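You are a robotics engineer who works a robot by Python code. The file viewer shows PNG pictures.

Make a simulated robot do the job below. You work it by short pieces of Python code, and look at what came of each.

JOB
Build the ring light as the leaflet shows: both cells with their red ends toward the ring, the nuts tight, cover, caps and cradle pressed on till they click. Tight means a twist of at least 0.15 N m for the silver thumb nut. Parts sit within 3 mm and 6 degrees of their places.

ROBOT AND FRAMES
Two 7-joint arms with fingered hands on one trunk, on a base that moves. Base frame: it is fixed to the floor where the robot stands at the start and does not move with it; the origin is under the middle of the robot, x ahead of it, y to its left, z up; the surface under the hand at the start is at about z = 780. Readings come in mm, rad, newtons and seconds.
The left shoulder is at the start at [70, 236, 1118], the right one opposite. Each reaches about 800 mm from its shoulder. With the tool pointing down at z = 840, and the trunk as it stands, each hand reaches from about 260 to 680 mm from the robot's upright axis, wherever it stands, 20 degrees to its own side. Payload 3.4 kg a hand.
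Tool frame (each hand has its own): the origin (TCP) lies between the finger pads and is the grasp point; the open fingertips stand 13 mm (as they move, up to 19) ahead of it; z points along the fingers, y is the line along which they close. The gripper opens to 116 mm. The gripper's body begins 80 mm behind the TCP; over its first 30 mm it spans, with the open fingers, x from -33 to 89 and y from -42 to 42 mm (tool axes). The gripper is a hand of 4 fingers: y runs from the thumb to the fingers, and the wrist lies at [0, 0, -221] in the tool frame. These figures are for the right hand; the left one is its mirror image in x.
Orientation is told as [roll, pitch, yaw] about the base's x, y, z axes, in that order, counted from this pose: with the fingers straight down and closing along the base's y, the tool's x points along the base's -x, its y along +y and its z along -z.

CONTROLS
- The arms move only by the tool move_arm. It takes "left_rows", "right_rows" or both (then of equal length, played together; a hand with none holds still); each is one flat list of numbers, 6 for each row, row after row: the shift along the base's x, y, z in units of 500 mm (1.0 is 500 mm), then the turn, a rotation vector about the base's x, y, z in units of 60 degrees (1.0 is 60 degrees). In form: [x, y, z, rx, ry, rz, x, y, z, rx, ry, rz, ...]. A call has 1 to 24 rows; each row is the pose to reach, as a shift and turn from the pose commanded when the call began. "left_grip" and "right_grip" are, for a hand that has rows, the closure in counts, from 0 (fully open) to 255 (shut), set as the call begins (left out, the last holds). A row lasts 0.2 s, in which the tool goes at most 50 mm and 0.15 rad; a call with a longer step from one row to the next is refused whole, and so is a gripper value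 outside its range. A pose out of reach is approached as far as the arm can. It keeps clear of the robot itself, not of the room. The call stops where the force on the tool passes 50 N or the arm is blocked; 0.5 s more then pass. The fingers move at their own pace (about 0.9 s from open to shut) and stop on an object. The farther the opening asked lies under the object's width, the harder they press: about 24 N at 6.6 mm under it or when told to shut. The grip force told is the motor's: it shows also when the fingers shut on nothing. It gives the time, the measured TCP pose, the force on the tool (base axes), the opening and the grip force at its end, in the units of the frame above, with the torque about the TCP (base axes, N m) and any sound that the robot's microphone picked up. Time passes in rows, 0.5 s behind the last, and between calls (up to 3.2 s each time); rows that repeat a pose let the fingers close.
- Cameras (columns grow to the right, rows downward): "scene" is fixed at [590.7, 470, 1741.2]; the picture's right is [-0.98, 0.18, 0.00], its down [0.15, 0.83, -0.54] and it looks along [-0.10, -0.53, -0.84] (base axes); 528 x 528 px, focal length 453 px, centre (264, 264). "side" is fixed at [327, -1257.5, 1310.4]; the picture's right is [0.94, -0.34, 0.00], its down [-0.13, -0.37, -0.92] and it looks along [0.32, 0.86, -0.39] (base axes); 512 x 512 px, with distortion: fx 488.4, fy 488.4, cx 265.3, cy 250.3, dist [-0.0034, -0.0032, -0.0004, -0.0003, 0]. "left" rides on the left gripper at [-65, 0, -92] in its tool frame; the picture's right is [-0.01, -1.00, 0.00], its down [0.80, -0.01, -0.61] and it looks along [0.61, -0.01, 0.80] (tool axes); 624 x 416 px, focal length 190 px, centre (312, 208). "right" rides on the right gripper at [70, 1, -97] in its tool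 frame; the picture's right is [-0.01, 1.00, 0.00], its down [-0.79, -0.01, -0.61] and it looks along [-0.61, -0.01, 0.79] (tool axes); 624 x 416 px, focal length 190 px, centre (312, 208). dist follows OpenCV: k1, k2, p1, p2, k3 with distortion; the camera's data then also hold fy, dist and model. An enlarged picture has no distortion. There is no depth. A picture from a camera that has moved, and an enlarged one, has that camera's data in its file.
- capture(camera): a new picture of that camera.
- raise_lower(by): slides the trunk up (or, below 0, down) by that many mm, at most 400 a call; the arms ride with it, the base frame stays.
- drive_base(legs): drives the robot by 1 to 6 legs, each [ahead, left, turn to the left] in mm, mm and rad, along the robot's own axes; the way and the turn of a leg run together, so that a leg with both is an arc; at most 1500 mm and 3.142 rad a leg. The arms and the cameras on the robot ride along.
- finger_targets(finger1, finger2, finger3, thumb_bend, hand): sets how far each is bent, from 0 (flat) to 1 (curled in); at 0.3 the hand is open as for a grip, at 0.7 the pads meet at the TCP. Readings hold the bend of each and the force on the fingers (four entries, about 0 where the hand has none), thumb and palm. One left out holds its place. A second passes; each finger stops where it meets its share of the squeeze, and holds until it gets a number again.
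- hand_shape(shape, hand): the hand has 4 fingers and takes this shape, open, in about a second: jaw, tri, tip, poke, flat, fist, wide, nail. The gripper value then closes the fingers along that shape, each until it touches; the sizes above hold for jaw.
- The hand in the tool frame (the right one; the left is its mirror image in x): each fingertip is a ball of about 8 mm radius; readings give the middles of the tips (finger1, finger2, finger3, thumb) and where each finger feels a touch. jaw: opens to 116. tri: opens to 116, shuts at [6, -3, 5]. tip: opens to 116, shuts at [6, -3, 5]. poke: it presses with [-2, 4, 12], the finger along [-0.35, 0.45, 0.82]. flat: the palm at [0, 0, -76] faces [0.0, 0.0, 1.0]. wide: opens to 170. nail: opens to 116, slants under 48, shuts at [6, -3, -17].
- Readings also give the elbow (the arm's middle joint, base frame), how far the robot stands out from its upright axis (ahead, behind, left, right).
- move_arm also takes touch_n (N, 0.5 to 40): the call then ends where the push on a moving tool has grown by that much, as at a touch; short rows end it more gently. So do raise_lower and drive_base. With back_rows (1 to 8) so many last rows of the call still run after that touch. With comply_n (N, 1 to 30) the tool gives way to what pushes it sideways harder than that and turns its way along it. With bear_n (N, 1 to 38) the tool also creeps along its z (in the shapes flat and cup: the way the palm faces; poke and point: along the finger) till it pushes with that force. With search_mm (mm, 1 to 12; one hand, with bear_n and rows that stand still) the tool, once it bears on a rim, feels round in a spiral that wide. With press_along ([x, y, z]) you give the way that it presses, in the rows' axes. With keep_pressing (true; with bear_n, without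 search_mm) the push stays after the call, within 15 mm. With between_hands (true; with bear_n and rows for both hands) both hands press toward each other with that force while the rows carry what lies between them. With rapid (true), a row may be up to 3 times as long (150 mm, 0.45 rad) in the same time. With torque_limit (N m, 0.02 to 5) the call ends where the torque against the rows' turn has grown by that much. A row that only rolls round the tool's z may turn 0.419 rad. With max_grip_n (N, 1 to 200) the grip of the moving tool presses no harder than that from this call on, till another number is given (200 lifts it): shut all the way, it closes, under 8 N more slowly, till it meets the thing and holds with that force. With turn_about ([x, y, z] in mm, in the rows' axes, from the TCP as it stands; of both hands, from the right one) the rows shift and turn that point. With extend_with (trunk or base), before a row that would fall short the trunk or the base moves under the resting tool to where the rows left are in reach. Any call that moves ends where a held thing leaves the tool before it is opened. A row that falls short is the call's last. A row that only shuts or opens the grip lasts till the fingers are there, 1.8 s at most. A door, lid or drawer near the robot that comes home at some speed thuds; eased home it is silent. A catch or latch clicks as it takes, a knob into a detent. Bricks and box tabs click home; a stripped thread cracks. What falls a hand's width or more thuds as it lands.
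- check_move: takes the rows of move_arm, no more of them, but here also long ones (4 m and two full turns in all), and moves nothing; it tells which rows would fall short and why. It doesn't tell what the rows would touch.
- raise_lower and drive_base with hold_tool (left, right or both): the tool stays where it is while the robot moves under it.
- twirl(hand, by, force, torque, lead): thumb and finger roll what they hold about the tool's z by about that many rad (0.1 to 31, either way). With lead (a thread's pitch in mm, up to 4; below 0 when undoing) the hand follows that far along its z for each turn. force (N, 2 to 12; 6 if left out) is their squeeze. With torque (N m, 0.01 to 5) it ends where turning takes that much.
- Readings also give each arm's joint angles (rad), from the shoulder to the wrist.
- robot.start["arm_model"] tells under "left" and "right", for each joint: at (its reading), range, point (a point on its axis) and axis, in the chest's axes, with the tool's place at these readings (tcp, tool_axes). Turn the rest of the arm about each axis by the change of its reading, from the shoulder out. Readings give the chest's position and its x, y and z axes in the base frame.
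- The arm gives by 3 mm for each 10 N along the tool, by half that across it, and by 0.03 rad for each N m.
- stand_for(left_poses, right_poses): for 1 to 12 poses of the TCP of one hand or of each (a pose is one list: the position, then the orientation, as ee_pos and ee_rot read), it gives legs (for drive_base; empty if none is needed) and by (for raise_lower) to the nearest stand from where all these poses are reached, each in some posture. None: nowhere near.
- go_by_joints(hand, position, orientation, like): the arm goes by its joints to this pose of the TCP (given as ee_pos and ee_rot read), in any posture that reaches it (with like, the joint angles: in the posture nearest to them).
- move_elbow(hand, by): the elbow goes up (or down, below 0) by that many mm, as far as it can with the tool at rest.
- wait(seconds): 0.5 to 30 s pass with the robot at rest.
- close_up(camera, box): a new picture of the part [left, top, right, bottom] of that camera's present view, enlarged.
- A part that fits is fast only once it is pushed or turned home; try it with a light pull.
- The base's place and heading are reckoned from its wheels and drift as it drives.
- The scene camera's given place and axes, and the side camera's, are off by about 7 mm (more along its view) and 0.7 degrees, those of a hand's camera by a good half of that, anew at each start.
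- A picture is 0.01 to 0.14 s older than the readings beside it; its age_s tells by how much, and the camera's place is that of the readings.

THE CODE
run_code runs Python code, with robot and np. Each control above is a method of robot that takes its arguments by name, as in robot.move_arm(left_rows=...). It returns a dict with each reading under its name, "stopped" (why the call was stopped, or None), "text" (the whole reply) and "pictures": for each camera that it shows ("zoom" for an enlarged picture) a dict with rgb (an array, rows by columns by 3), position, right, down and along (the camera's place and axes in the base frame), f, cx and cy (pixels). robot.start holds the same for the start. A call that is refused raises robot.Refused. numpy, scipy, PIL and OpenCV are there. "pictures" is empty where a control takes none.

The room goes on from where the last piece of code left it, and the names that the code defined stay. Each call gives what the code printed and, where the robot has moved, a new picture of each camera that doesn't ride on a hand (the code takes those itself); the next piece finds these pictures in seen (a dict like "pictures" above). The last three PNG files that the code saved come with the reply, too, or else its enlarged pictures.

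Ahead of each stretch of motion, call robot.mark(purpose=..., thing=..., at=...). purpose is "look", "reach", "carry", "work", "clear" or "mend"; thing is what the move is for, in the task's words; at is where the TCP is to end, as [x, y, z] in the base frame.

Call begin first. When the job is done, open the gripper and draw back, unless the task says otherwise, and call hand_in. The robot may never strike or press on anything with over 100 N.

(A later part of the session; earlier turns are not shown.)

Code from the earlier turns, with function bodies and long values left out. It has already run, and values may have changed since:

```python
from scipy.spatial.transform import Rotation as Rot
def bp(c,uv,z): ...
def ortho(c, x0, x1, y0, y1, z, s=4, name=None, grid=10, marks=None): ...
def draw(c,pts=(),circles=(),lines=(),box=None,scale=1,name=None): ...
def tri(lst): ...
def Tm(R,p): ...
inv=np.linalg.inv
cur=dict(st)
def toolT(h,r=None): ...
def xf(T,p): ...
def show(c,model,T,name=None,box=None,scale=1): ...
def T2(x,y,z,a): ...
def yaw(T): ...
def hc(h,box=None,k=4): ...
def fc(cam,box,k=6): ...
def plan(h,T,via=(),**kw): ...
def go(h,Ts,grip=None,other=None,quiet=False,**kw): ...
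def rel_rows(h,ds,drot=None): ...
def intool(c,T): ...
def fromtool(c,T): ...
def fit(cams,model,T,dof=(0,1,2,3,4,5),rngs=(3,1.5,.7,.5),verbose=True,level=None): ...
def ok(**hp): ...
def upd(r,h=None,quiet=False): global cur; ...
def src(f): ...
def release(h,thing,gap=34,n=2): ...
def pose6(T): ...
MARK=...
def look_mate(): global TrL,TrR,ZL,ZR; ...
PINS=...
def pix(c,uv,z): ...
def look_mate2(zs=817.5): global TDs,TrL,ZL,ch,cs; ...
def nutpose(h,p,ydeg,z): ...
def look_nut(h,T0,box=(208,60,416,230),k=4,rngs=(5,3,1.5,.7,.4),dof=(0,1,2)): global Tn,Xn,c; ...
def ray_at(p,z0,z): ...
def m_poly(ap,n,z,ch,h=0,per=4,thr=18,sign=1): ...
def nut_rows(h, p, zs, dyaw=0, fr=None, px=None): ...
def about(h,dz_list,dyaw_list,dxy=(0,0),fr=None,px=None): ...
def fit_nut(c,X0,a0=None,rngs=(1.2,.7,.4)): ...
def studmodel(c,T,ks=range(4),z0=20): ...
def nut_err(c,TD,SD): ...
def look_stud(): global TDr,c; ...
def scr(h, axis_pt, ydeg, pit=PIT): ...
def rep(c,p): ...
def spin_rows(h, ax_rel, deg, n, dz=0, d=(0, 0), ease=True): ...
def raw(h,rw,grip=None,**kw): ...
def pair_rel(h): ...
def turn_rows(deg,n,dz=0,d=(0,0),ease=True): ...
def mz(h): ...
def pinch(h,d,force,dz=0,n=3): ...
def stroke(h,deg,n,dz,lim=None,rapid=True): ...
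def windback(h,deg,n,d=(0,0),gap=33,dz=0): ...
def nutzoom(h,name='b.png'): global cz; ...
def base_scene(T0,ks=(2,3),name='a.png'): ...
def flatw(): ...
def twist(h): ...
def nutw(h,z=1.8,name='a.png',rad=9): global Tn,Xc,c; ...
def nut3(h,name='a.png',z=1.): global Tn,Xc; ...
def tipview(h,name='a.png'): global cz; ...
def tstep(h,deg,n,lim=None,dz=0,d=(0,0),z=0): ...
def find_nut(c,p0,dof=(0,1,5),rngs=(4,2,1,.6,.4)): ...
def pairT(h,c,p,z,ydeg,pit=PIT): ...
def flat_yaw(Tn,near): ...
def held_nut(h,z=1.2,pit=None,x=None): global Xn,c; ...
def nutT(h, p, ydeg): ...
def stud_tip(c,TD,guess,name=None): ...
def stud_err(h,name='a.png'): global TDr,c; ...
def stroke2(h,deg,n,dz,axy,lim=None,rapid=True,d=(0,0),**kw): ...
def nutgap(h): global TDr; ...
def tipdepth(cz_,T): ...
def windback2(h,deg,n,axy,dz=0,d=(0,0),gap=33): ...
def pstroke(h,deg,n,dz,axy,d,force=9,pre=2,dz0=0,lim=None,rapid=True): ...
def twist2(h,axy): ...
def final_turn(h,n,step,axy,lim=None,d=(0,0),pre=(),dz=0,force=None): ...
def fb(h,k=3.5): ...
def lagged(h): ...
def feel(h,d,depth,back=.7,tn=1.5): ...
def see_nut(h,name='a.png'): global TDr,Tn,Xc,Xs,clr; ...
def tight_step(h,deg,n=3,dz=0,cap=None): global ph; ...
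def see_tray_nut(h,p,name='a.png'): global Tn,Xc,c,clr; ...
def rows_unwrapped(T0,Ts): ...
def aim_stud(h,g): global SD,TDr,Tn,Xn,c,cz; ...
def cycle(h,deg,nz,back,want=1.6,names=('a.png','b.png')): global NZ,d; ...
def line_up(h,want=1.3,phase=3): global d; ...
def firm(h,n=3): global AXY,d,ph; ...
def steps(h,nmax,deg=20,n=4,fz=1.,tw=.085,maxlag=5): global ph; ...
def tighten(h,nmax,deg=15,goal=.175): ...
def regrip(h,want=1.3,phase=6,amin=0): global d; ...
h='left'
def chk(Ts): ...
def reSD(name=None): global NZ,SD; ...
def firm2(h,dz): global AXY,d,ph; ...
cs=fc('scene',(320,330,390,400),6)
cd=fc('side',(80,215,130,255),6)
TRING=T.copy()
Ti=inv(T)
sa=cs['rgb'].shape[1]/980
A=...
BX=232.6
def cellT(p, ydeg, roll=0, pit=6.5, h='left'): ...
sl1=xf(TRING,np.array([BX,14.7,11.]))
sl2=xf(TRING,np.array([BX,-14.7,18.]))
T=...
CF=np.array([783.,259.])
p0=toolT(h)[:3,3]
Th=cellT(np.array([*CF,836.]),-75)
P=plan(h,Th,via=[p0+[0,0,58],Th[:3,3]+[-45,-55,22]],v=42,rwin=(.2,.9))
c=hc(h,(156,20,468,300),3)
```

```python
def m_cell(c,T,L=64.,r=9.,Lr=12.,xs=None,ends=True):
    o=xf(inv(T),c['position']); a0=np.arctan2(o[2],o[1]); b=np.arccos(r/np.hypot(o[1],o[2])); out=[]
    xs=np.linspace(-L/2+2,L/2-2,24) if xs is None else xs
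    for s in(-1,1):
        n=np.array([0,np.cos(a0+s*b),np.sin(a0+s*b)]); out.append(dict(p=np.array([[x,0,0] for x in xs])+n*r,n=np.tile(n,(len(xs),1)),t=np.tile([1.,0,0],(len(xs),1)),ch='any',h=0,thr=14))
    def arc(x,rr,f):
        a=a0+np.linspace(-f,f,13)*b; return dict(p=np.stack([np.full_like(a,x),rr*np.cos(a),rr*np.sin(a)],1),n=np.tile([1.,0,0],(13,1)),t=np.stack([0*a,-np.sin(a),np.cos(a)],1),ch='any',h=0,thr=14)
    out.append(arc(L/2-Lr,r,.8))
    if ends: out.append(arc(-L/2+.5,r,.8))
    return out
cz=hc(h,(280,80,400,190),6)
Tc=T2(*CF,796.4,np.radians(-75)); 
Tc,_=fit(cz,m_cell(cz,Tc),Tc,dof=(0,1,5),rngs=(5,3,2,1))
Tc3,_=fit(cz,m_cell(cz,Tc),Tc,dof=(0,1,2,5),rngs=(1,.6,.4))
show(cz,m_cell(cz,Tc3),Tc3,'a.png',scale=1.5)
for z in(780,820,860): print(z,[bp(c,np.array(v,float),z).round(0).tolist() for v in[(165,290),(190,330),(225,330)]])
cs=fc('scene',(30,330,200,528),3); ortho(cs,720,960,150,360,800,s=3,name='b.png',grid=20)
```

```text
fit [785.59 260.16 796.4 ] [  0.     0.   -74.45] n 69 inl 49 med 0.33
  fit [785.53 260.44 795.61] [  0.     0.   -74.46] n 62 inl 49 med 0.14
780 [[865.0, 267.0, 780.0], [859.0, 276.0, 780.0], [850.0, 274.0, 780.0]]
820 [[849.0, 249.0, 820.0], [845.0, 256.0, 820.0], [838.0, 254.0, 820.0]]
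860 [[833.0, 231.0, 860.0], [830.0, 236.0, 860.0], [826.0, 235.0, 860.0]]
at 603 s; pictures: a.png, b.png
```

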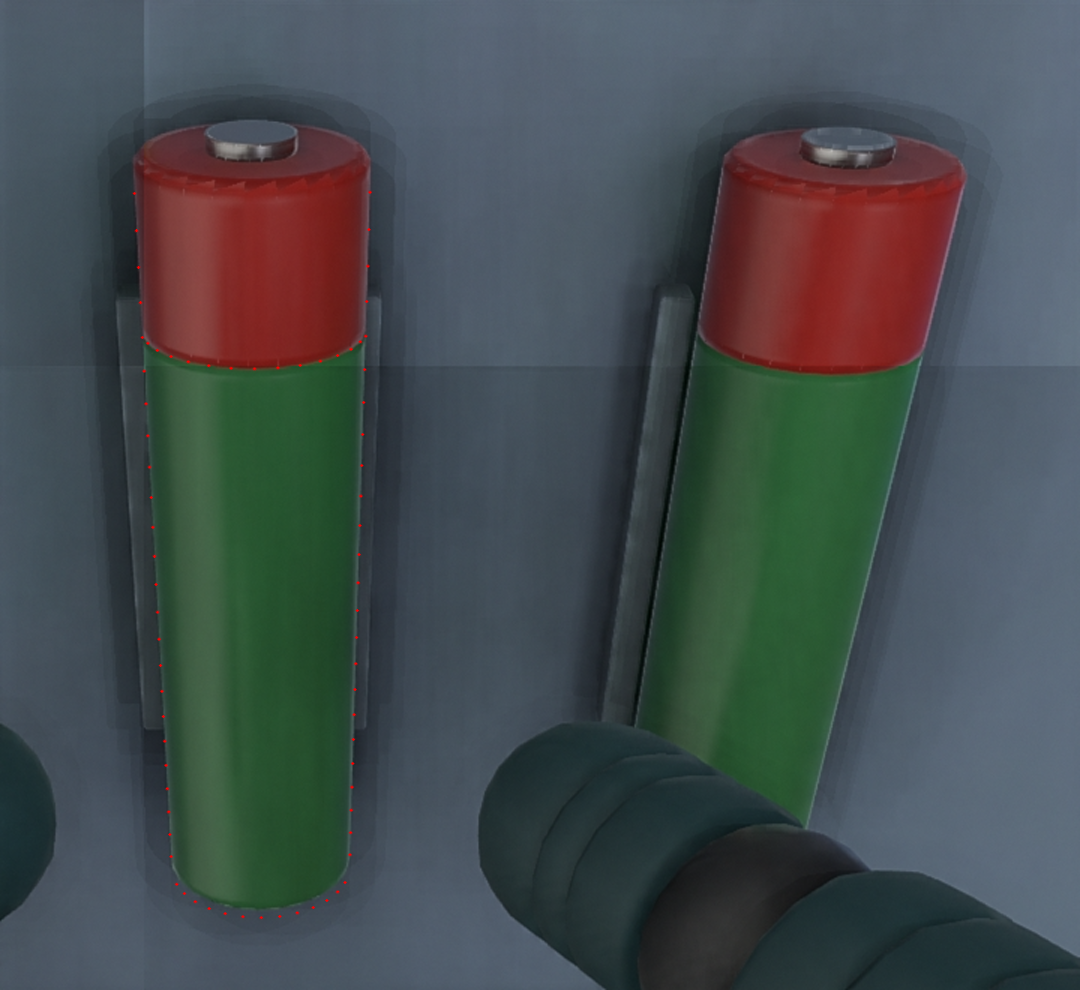

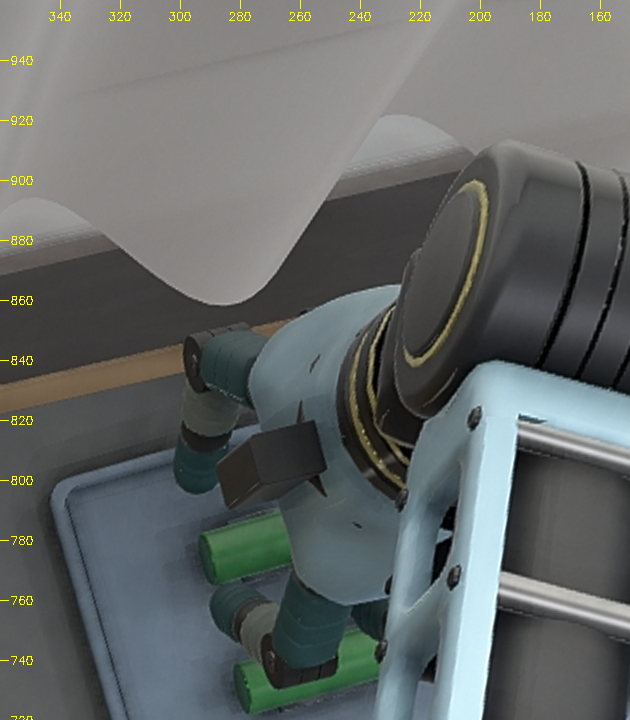

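```python
Tc=Tc3; Ti=inv(Tc); z0=Tc[2,3]
for nm,px,z in[('green end top',(257,907),8.8),('boundary',(252,368),9),('red side end',(252,193),9),('red face top edge',(252,181),8.3),('red face bottom edge',(252,124),-8.5),('nub base top',(252,160),3.55),('nub tip top',(252,146),3.55),('nub tip bottom',(252,120),-3.55),('nub l',(206,135),0),('nub r',(298,135),0),('chock l',(118,298),-5),('chock l in',(140,298),-5),('chock r',(380,296),-5),('chock far',(143,728),-5)]:
    print(nm,xf(Ti,bp(cz,np.array(px)/1.5,z0+z)).round(2))
print(cur['left_bend'],cur['left_fingertips'])
```

```text
green end top [-30.38   0.29   8.8 ]
boundary [20.05  0.07  9.  ]
red side end [32.15 -0.1   9.  ]
red face top edge [32.75 -0.1   8.3 ]
red face bottom edge [32.55  0.09 -8.5 ]
nub base top [32.94 -0.05  3.55]
nub tip top [33.86 -0.06  3.55]
nub tip bottom [33.94  0.02 -3.55]
nub l [33.75  3.43  0.  ]
nub r [33.75 -3.47  0.  ]
chock l [20.76 11.24 -5.  ]
chock l in [20.76  9.43 -5.  ]
chock r [ 20.9  -10.32  -5.  ]
chock far [-18.82  11.48  -5.  ]
[0.6, 0.6, 0.6, 0.6] [[-19.7, 22.7, 4.7], [20.0, 23.5, 4.1], [19.5, -22.2, 3.6], [-17.6, -23.7, 4.6]]
at 603 s; pictures: none, as the robot has not moved
```

```python
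def m_cell(c,T,r=9.,xs=None,ends=True):
    o=xf(inv(T),c['position']); a0=np.arctan2(o[2],o[1]); b=np.arccos(r/np.hypot(o[1],o[2])); out=[]
    xs=np.linspace(-30,29.5,24) if xs is None else xs
    for s in(-1,1):
        n=np.array([0,np.cos(a0+s*b),np.sin(a0+s*b)]); out.append(dict(p=np.array([[x,0,0] for x in xs])+n*r,n=np.tile(n,(len(xs),1)),t=np.tile([1.,0,0],(len(xs),1)),ch='any',h=0,thr=14))
    def arc(x,rr,f):
        a=a0+np.linspace(-f,f,13)*b; return dict(p=np.stack([np.full_like(a,x),rr*np.cos(a),rr*np.sin(a)],1),n=np.tile([1.,0,0],(13,1)),t=np.stack([0*a,-np.sin(a),np.cos(a)],1),ch='any',h=0,thr=14)
    out.append(arc(18.6,r,.8))
    if ends: out.append(arc(-31.85,r-.2,.8))
    return out
def see_cell(T,box=(250,80,375,230),dof=(0,1,2,5),name='a.png',rngs=(4,2,1,.6,.4),k=5,**kw):
    global cz
    cz=hc(h,box,k)
    for rg in rngs: T,E=fit(cz,m_cell(cz,T,**kw),T,dof=dof if rg<1.5 else tuple(i for i in dof if i not in(2,4)),rngs=(rg,),verbose=rg==rngs[-1])
    X=intool(cz,T); print('  cell in tool',X[:3,3],'axis',X[:3,0])
    if name: show(cz,m_cell(cz,T,**kw),T,name,scale=1.3)
    return T,X
r=robot.finger_targets(finger2=.375,finger3=.3,hand='left'); upd(r,h); print(cur['left_bend'],cur['left_fingertips'])
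Tc=Tc3@T2(1.45,0,0,0); Tc,X=see_cell(Tc)
c=hc(h,(104,20,520,330),2); draw(c,name='b.png')
```

```text
t 604.0 stopped: None ['stops so far: 3, the hardest at 78 N']
  left [776.1, 276.6, 845.9] [ -0.06   6.47 -75.23] F [-1.1, 0.3, -0.4] M [-0.01, -0.02, 0.02] gap 30.7 grip 0.0 ff [0.0, 0.0, 0.0, 0.0, 0.1, 0.1] touch None
[0.6, 0.37, 0.38, 0.6] [[-19.7, 22.7, 4.7], [18.6, 55.1, 5.1], [19.2, -54.1, 7.3], [-17.6, -23.7, 4.6]]
  fit [785.95 259.02 795.62] [  0.     0.   -74.44] n 74 inl 55 med 0.17
  cell in tool [-24.04   1.99  46.38] axis [-0.99  0.02 -0.11]
at 604 s; pictures: scene, side, a.png, b.png
```

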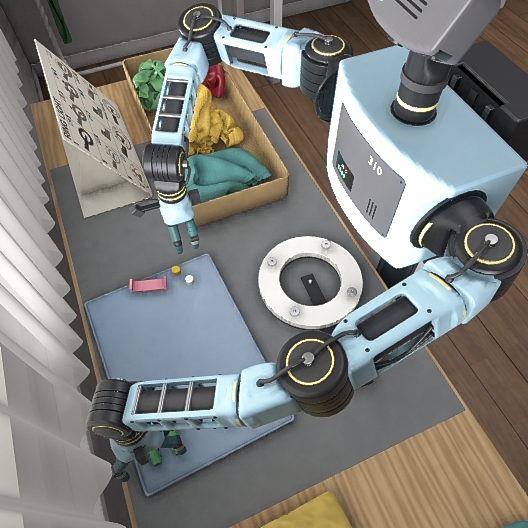

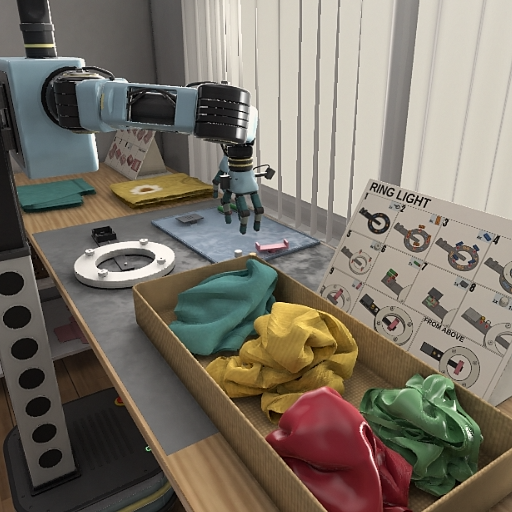

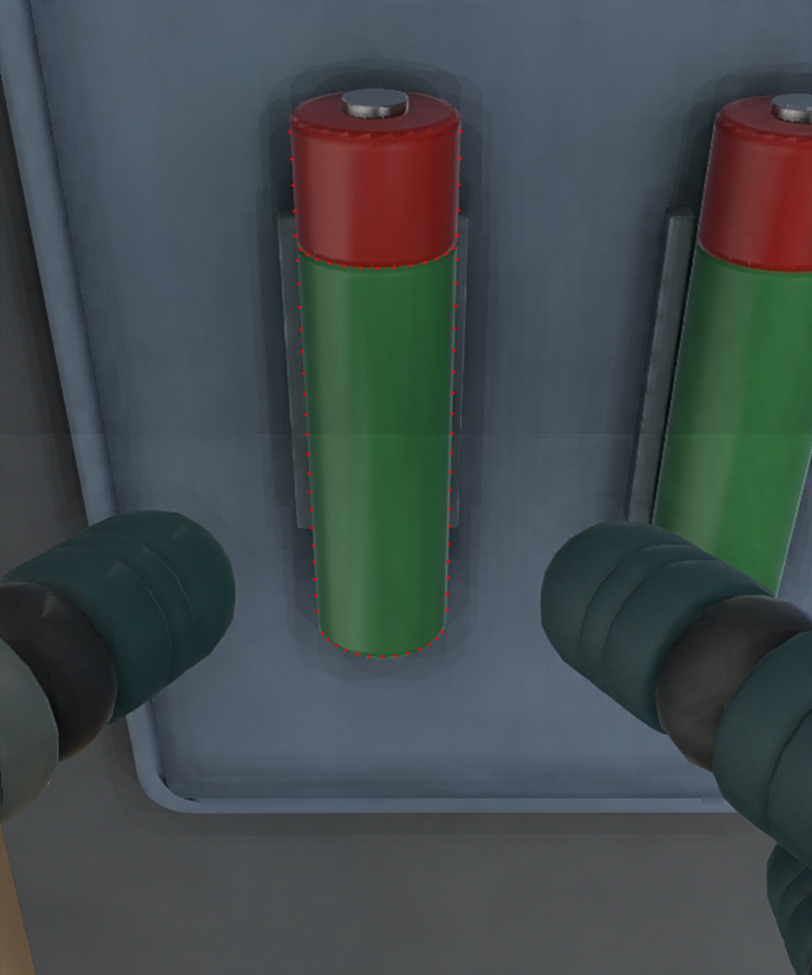

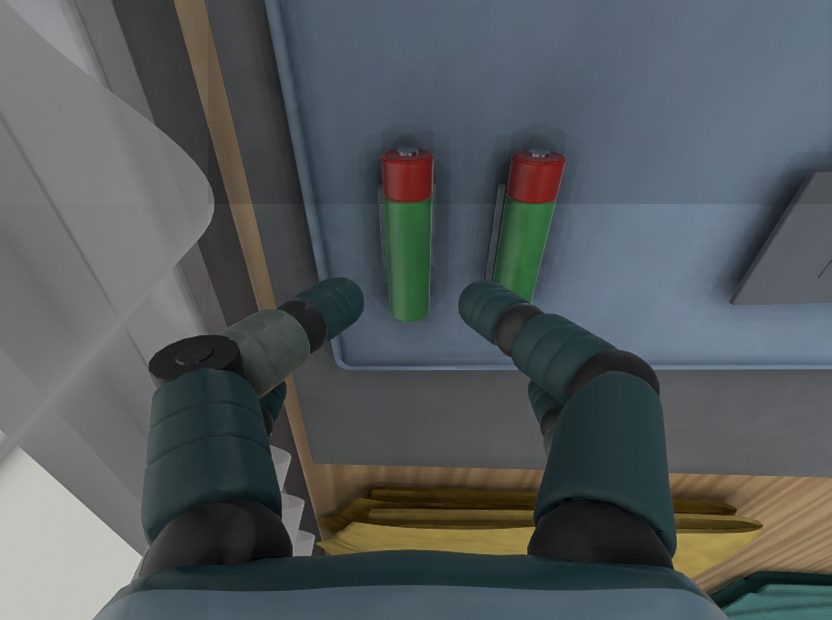

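```python
def toward(c_,Tt):   # a tool pose given in the frame of picture c_, as a pose to command
    return Tt@inv(fromtool(c_,np.eye(4)))@toolT(h) if False else Tm(Tt[:3,:3]@fromtool(c_,np.eye(4))[:3,:3].T@toolT(h)[:3,:3],Tt[:3,3]+toolT(h)[:3,3]-fromtool(c_,np.eye(4))[:3,3])
Tg=toward(cz,cellT(Tc[:3,3]+[0,0,2.2+3.5],np.degrees(yaw(Tc))))
P=plan(h,Tg,via=[Tg[:3,3]+[0,0,20]],v=11,w=.08,rwin=(0,.6)); print(len(P),ok(left=P),Tg[:3,3])
r=go(h,P); print(cur['left_bend']); Tc,X=see_cell(Tc)
```

```text
6 ok [777.71 276.7  809.25]
t 606.9 stopped: None ['stops so far: 3, the hardest at 78 N']
  left [781.0, 277.0, 807.9] [ -0.23   6.47 -74.43] F [0.1, -0.4, -0.3] M [0.02, -0.03, -0.01] gap 30.7 grip 0.0 ff [0.1, 0.0, 0.0, 0.0, 0.0, 0.0] touch None
  err [-3.29 -0.3   1.35] [ 0.1  -0.1   0.24] q [1.285, 0.066, -1.806, 0.307, -1.525, 1.26, -2.793] chest z 1212.2
  tips [[-19.7, 22.7, 4.7], [18.6, 55.1, 5.1], [19.2, -65.9, 4.7], [-17.6, -23.7, 4.6]]
[0.6, 0.37, 0.3, 0.6]
  fit [785.67 258.34 795.75] [  0.     0.   -74.42] n 74 inl 61 med 0.18
  cell in tool [-20.14  -1.28   9.26] axis [-0.99  0.   -0.11]
at 607 s; pictures: scene, side, a.png
```

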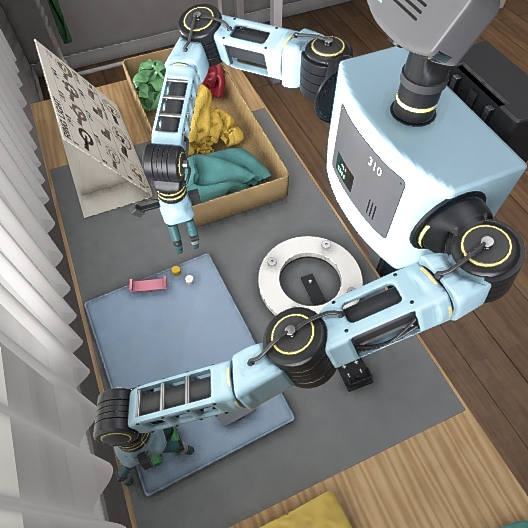

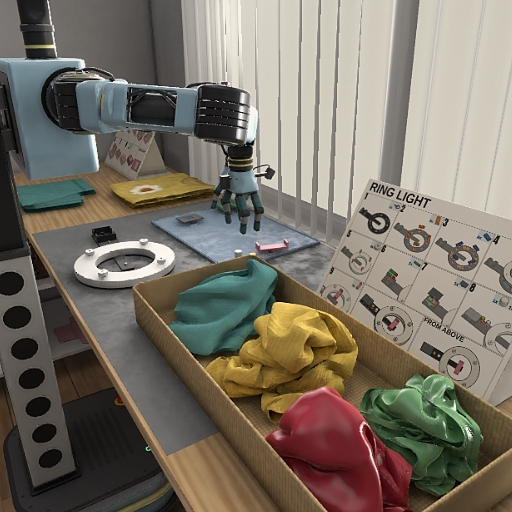

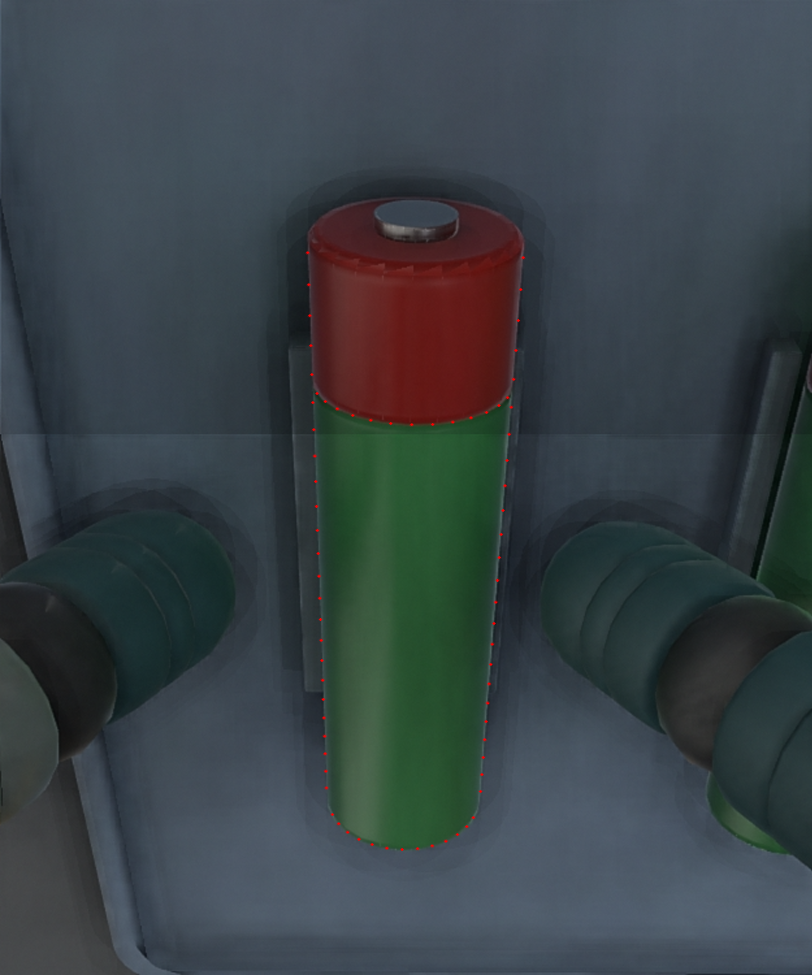

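```python
XW=np.array([-19.2,.8,6.4]); dl=toolT(h)[:3,:3]@(X[:3,3]-XW); print(dl)
r=go(h,rel_rows(h,[dl*[1,1,.4],dl])); Tc,X=see_cell(Tc)
```

```text
[-1.85 -1.16 -2.94]
t 607.6 stopped: None ['stops so far: 3, the hardest at 78 N']
  left [777.9, 276.9, 806.1] [ -0.23   6.47 -74.43] F [-0.4, 0.3, 0.0] M [0.02, 0.03, 0.01] gap 30.7 grip 0.0 ff [0.0, 0.0, 0.1, 0.0, 0.0, 0.0] touch None
  err [ 1.25 -1.06 -1.14] [0. 0. 0.] q [1.295, 0.094, -1.847, 0.368, -1.497, 1.246, -2.761] chest z 1212.4
  tips [[-19.7, 22.7, 4.7], [18.6, 55.1, 5.1], [19.2, -65.9, 4.7], [-17.6, -23.7, 4.6]]
  fit [784.27 258.3  795.19] [  0.     0.   -74.21] n 74 inl 63 med 0.14
  cell in tool [-20.29   0.69   7.28] axis [-0.99  0.   -0.11]
at 608 s; pictures: scene, side, a.png
```

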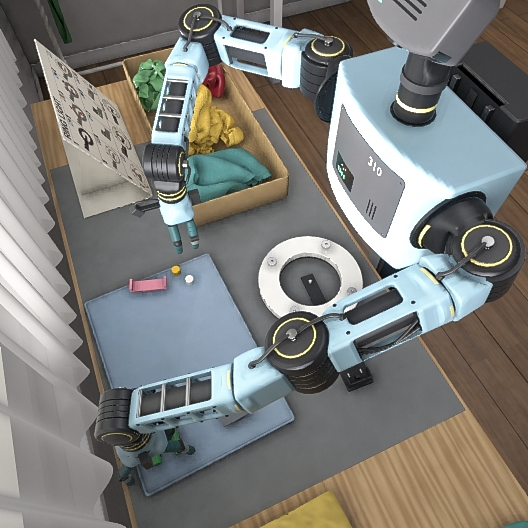

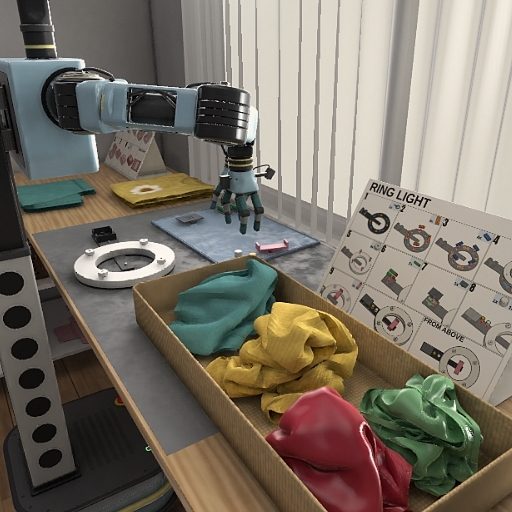

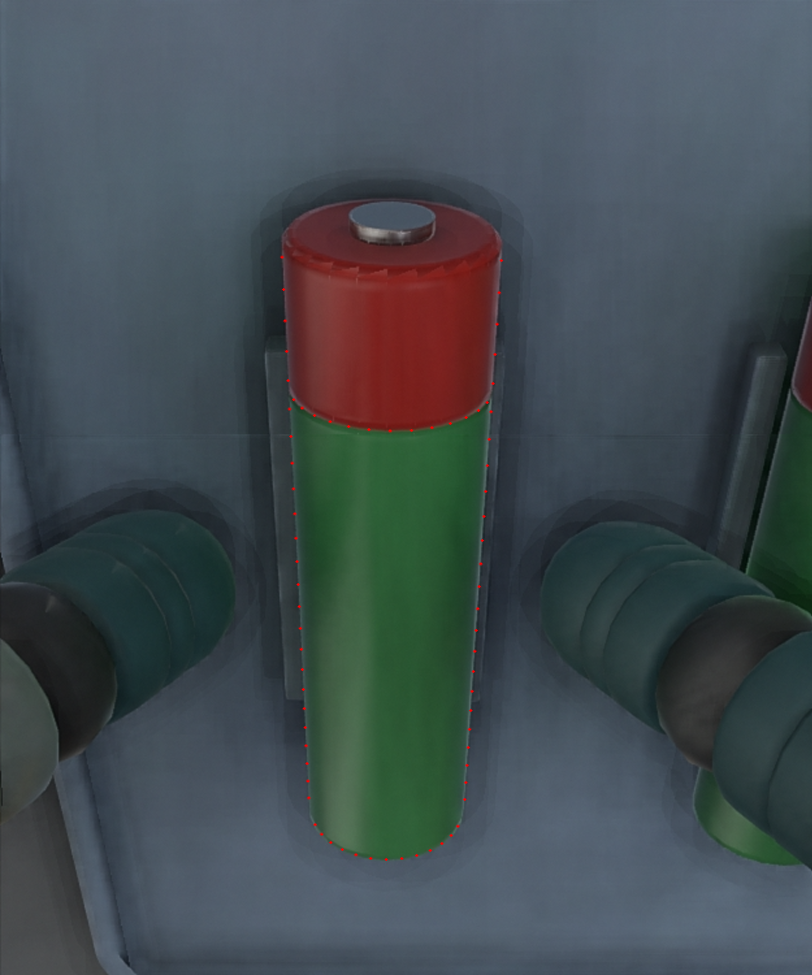

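```python
XW=np.array([-19.3,.7,6.0]); dl=toolT(h)[:3,:3]@(X[:3,3]-XW)
r=go(h,rel_rows(h,[dl]),max_grip_n=12,quiet=True)
r=robot.finger_targets(finger1=.67,thumb_bend=.67,hand='left'); upd(r,h); print(cur['left_bend'],cur['left_fingertips'])
Tc,X=see_cell(Tc)
```

```text
t 609.5 stopped: None ['stops so far: 3, the hardest at 78 N']
  left [779.3, 275.0, 805.3] [ -0.06   6.02 -74.26] F [-0.5, -0.5, 6.2] M [-0.14, -0.01, 0.02] gap 20.3 grip 3.5 ff [2.9, 0.0, 0.0, 0.0, 3.7, 0.1] touch [[-23.1, 21.2, 14.8], None, None, [-23.2, -17.4, 14.9]]
[0.62, 0.37, 0.3, 0.66] [[-18.4, 19.3, 6.0], [18.6, 55.1, 5.1], [19.2, -65.9, 4.7], [-19.2, -16.2, 5.0]]
  fit [785.4  257.83 795.8 ] [  0.     0.   -74.28] n 73 inl 61 med 0.15
  cell in tool [-18.88   0.89   7.13] axis [-0.99  0.   -0.11]
at 610 s; pictures: scene, side, a.png
```

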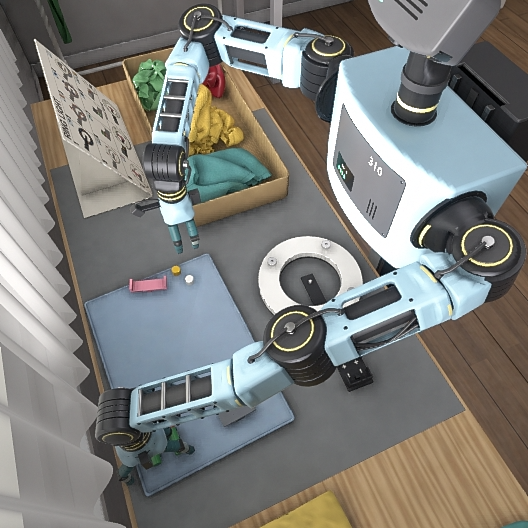

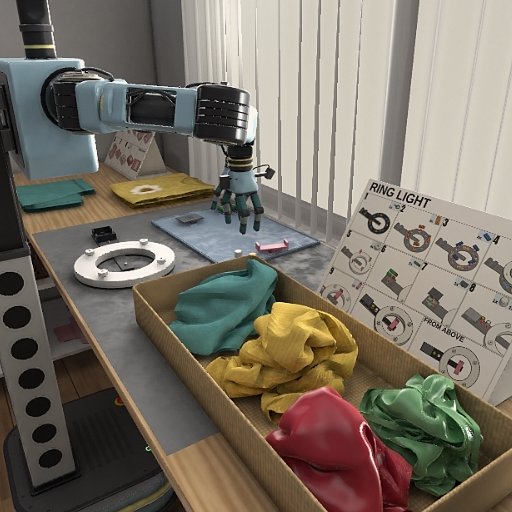

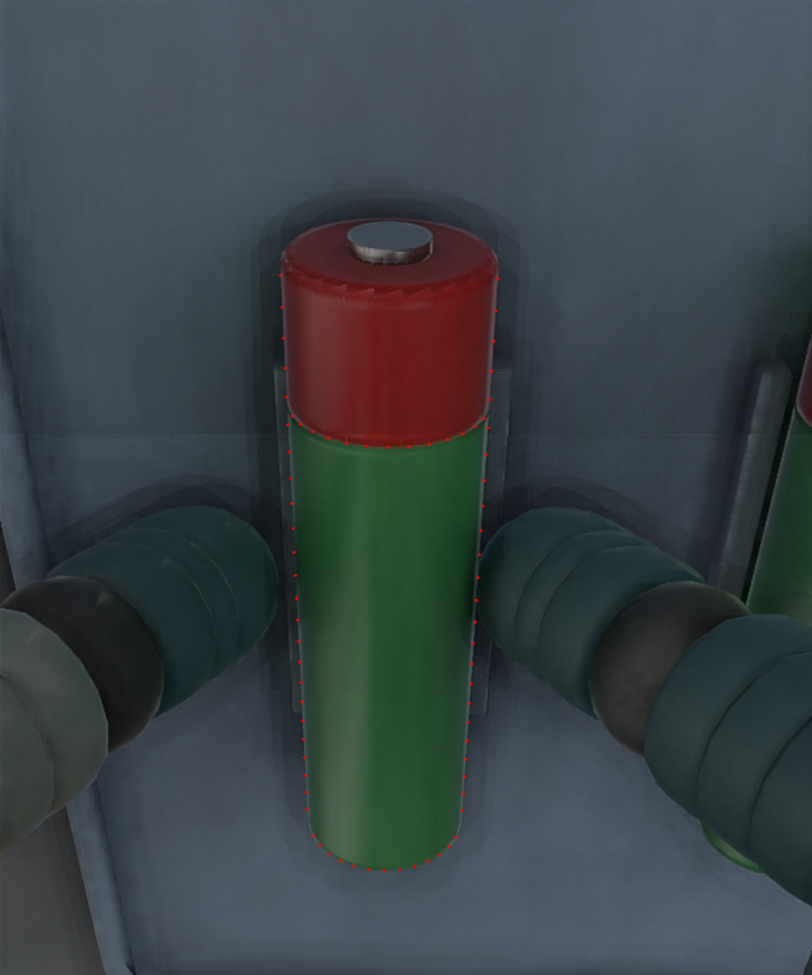

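```python
r=go(h,rel_rows(h,[[0,0,2.1],[0,0,2.1]])); print(cur['left_bend'])
Tc,X=see_cell(Tc)
```

```text
t 610.2 stopped: None ['stops so far: 3, the hardest at 78 N']
  left [779.0, 274.9, 805.5] [ -0.34   6.19 -74.37] F [-0.2, -0.3, 1.9] M [-0.06, -0.01, -0.02] gap 19.1 grip 1.1 ff [0.3, 0.0, 0.1, 0.0, 1.7, 0.0] touch [None, None, None, [-22.8, -15.3, 14.0]]
  err [0.3 0.1 1.9] [-0.09 -0.32  0.08] q [1.29, 0.073, -1.841, 0.326, -1.492, 1.25, -2.784] chest z 1212.9
  tips [[-18.4, 19.3, 6.0], [18.6, 55.1, 5.1], [19.2, -65.9, 4.7], [-19.2, -16.2, 5.0]]
[0.62, 0.37, 0.3, 0.67]
  fit [786.38 258.28 794.8 ] [  0.     0.   -74.29] n 73 inl 58 med 0.15
  cell in tool [-18.88   1.44   7.42] axis [-0.99  0.   -0.11]
at 610 s; pictures: scene, side, a.png
```

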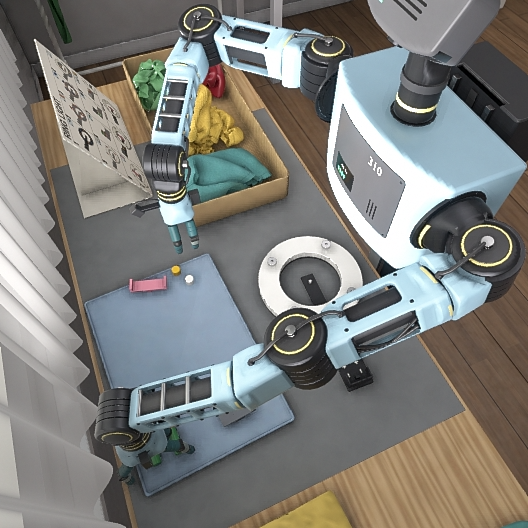

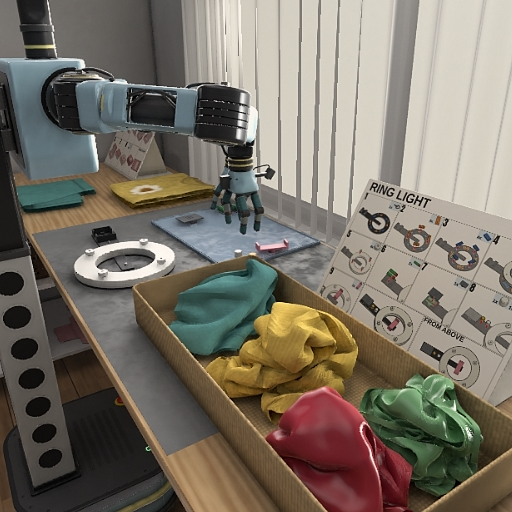

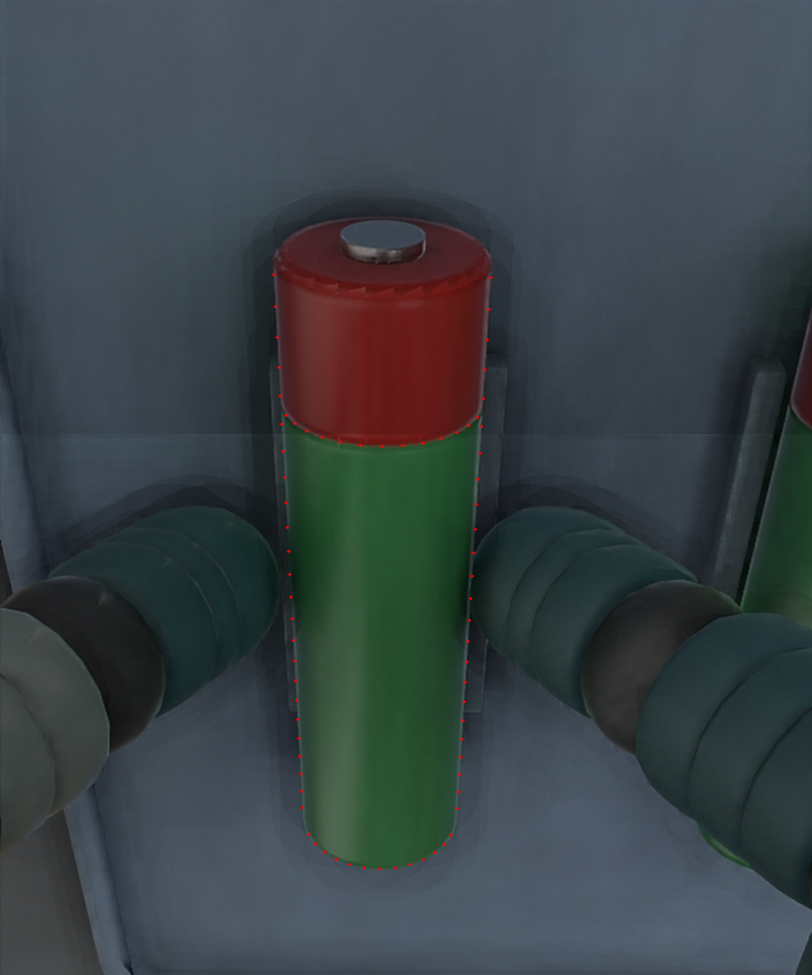

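```python
r=robot.finger_targets(finger1=.69,thumb_bend=.69,hand='left'); upd(r,h); print(cur['left_bend'],cur['left_fingertips'])
Tc,X=see_cell(Tc)
```

```text
t 611.5 stopped: None ['stops so far: 3, the hardest at 78 N']
  left [779.3, 275.4, 807.2] [ -0.23   6.19 -74.48] F [-2.5, -0.5, 5.3] M [-0.09, -0.02, -0.1] gap 14.3 grip 7.9 ff [6.2, 0.0, 0.0, 0.0, 8.2, 0.0] touch [[-20.1, 17.6, 9.2], None, None, [-20.4, -2.6, 5.7]]
[0.6, 0.37, 0.3, 0.7] [[-18.6, 20.4, 7.1], [18.6, 55.1, 5.1], [19.2, -65.9, 4.7], [-19.7, -7.6, 4.0]]
  fit [789.38 258.05 799.37] [  0.     0.   -77.11] n 30 inl 8 med 1.8
  cell in tool [-20.15   3.5    3.87] axis [-0.99 -0.04 -0.11]
at 612 s; pictures: scene, side, a.png
```

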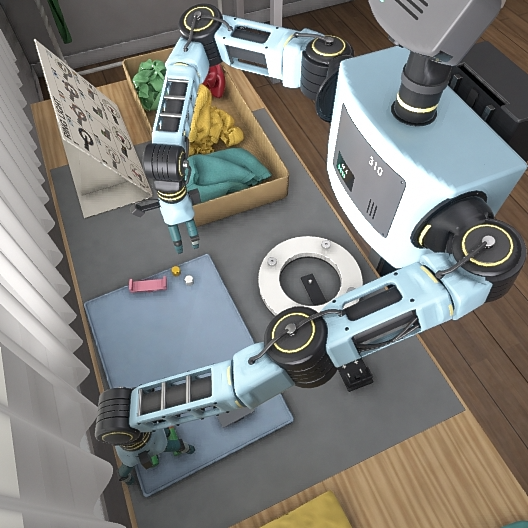

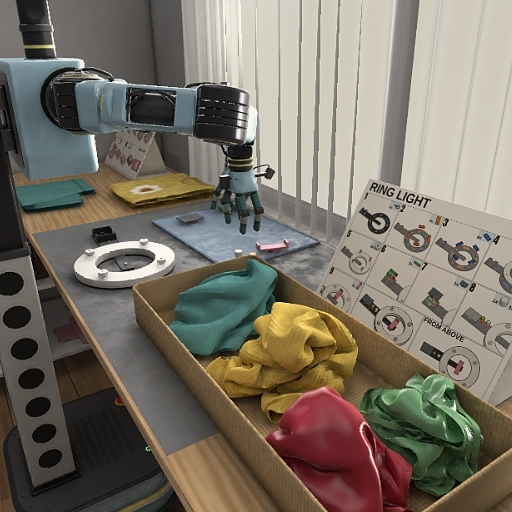

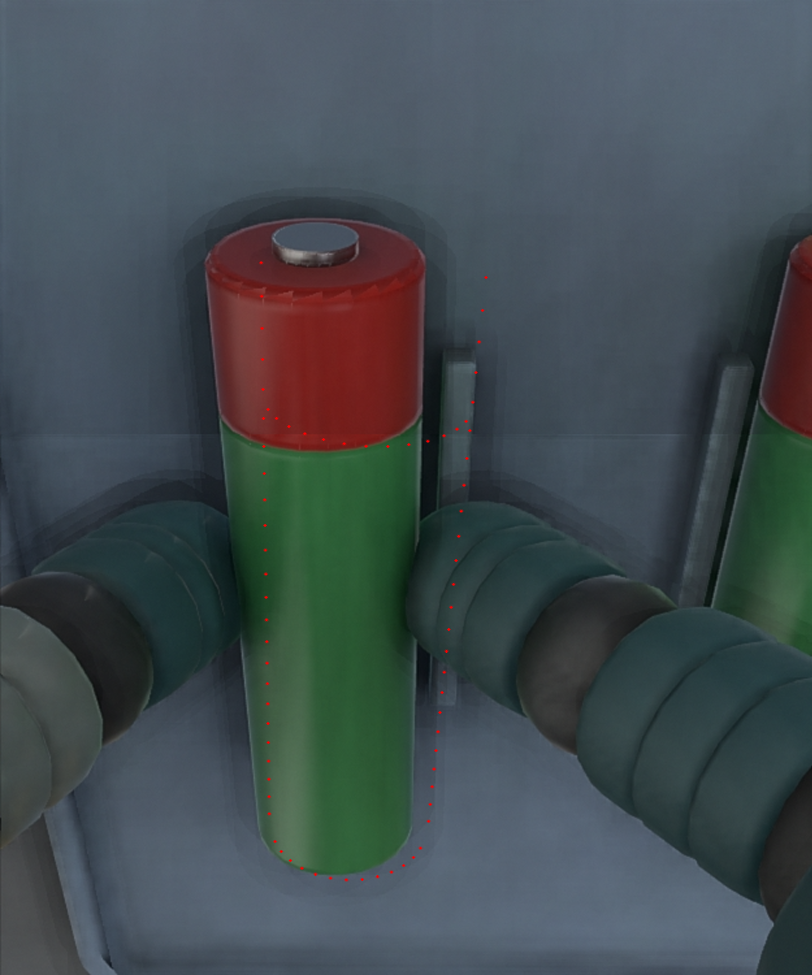

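```python
Tt=fromtool(cz,np.eye(4)); Tc=T2(*xf(Tt,np.array([-18.9,6.5,6.5])),np.radians(-74.3))
Tc,X=see_cell(Tc,dof=(0,1,2,4,5),box=(240,90,365,240),xs=np.r_[np.linspace(-30,-12,8),np.linspace(10,29.5,10)])
print(r['text'])
cs=fc('scene',(110,410,210,510),6); draw(cs,scale=1.4,name='b.png')
```

```text
fit [792.11 260.5  797.07] [ -0.    -0.17 -74.17] n 60 inl 51 med 0.14
  cell in tool [-18.77   6.79   6.32] axis [-0.99  0.01 -0.11]
t: 611.5
left_ee_pos: [779.3, 275.4, 807.2]
left_ee_rot: [-0.004, 0.108, -1.3]
left_contact_force: [-2.5, -0.5, 5.3]
left_mean force: [-2.25, -0.68, 3.38]
left_moment: [-0.09, -0.02, -0.1]
left_finger_gap: 14.3
left_gripper_force: 7.9
left_shape: fingers
left_bend: [0.6, 0.37, 0.3, 0.7]
left_finger forces: [6.2, 0.0, 0.0, 0.0, 8.2, 0.0]
left_fingertips: [[-18.6, 20.4, 7.1], [18.6, 55.1, 5.1], [19.2, -65.9, 4.7], [-19.7, -7.6, 4.0]]
left_touch: [[-20.1, 17.6, 9.2], -, -, [-20.4, -2.6, 5.7]]
left_joint angles: [1.286, 0.063, -1.84, 0.307, -1.491, 1.25, -2.796]
left_elbow: [498.7, 234.9, 1130.6]
right_ee_pos: [669.6, -171.6, 904.8]
right_ee_rot: [-0.006, 0.005, -2.971]
right_contact_force: [0.3, -0.2, -0.1]
right_mean force: [-0.13, 0.08, 0.18]
right_moment: [-0.01, 0.04, 0.01]
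right_finger_gap: 61.4
right_gripper_force: 0.0
right_shape: tip
right_bend: [0.49, 0.49, 0.49, 0.48]
right_finger forces: [0.0, 0.0, 0.0, 0.0, 0.1, 0.1]
right_fingertips: [[19.7, 39.0, 5.3], [-18.3, 39.8, 5.0], [-19.3, -38.2, 4.7], [19.0, -39.3, 4.9]]
right_joint angles: [1.553, 0.998, -1.827, 2.033, -1.707, 1.326, -0.478]
right_elbow: [550.2, -441.1, 1203.9]
trunk travel left (down, up): [-720.0, 220.0]
robot x, y, heading: [224.2, -54.3, 0.213]
stands out: [684.0, 263.0, 297.0, 520.0]
chest position: [221.6, -53.9, 1213.2]
chest axes: [[0.9782, 0.2077, -0.0021], [-0.2077, 0.9782, 0.0008], [0.0022, -0.0003, 1.0]]
stops so far: 3, the hardest at 78 N
at 612 s; pictures: a.png, b.png
```

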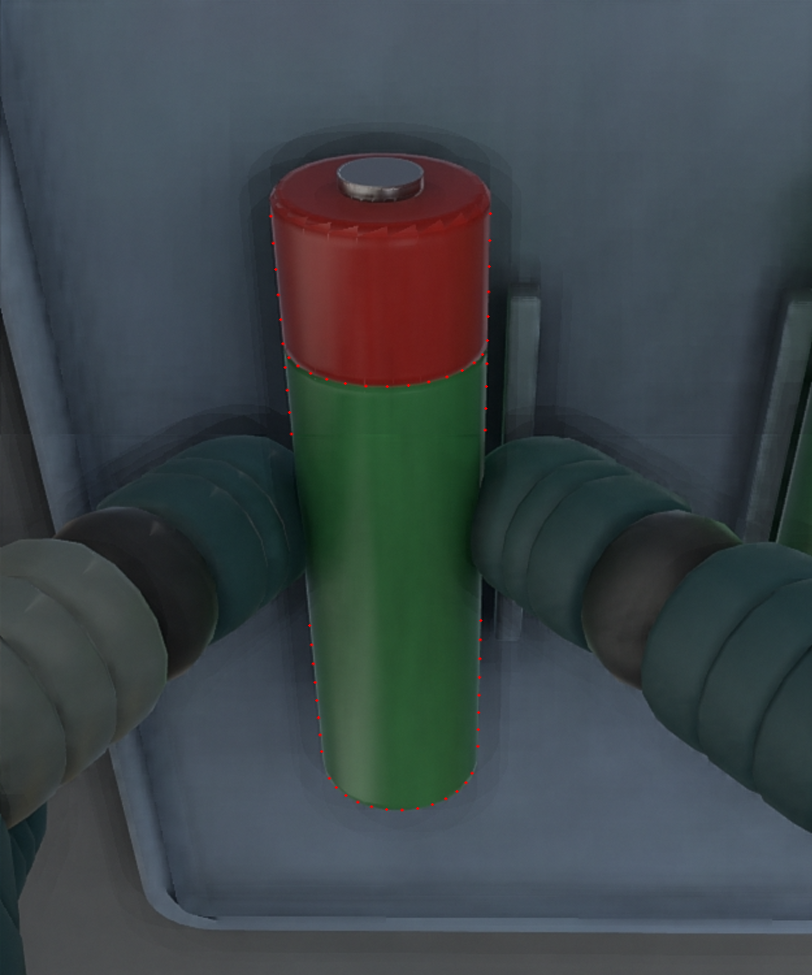

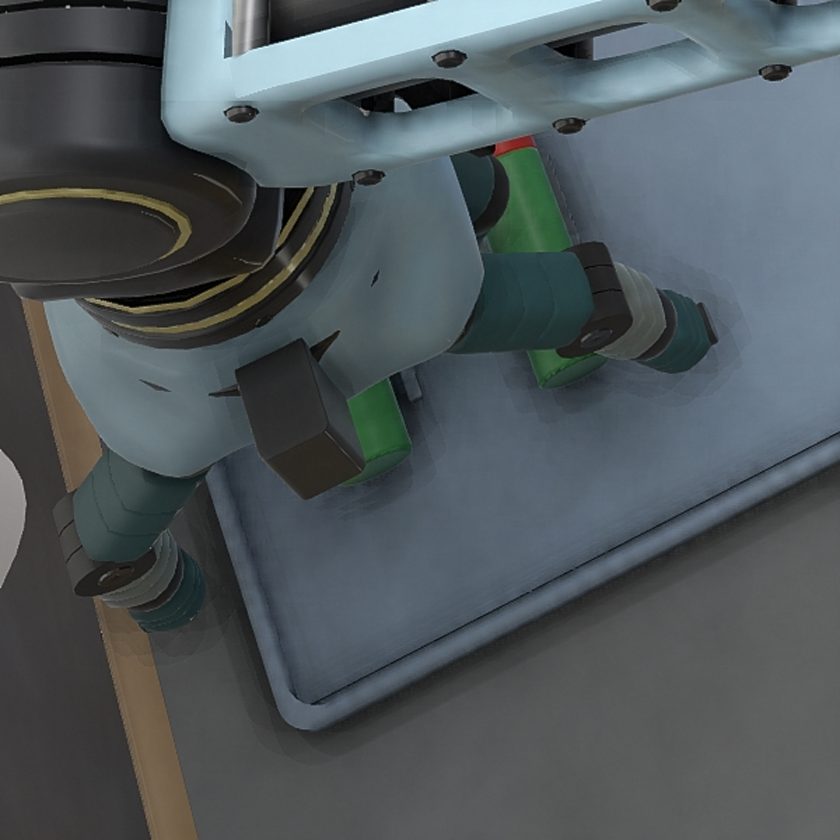

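```python
robot.mark(purpose='carry',thing='cell',at=[322,187,802])
r=go(h,rel_rows(h,[[0,0,2],[0,0,5],[-.5,0,10],[-1,0,16]])); print(cur['left_bend'])
XS=np.r_[np.linspace(-30,-12,8),np.linspace(10,29.5,10)]
c_=hc(h,(240,90,365,240),5); Tc,X=see_cell(fromtool(c_,X),dof=(0,1,2,4,5),box=(240,90,365,240),xs=XS)
```

```text
t 612.9 stopped: None ['stops so far: 3, the hardest at 78 N']
  left [778.1, 276.3, 822.0] [ -0.23   6.42 -74.37] F [0.4, -0.4, -0.6] M [-0.01, -0.01, -0.01] gap 15.0 grip 4.0 ff [3.7, 0.0, 0.0, 0.0, 3.7, 0.1] touch [[-17.9, 13.2, 6.6], None, None, [-17.3, -4.6, 4.7]]
  err [ 0.2 -0.9  1.2] [-0.22 -0.06 -0.11] q [1.344, 0.168, -1.854, 0.522, -1.51, 1.265, -2.688] chest z 1211.5
  tips [[-18.9, 19.5, 7.1], [18.6, 55.1, 5.1], [19.2, -65.9, 4.7], [-18.5, -10.6, 5.4]]
[0.62, 0.37, 0.3, 0.69]
  fit [788.66 259.94 811.26] [ -0.22   1.96 -78.83] n 60 inl 36 med 0.29
  cell in tool [-17.81   5.03   6.38] axis [-0.99 -0.08 -0.08]
at 613 s; pictures: scene, side, a.png
```

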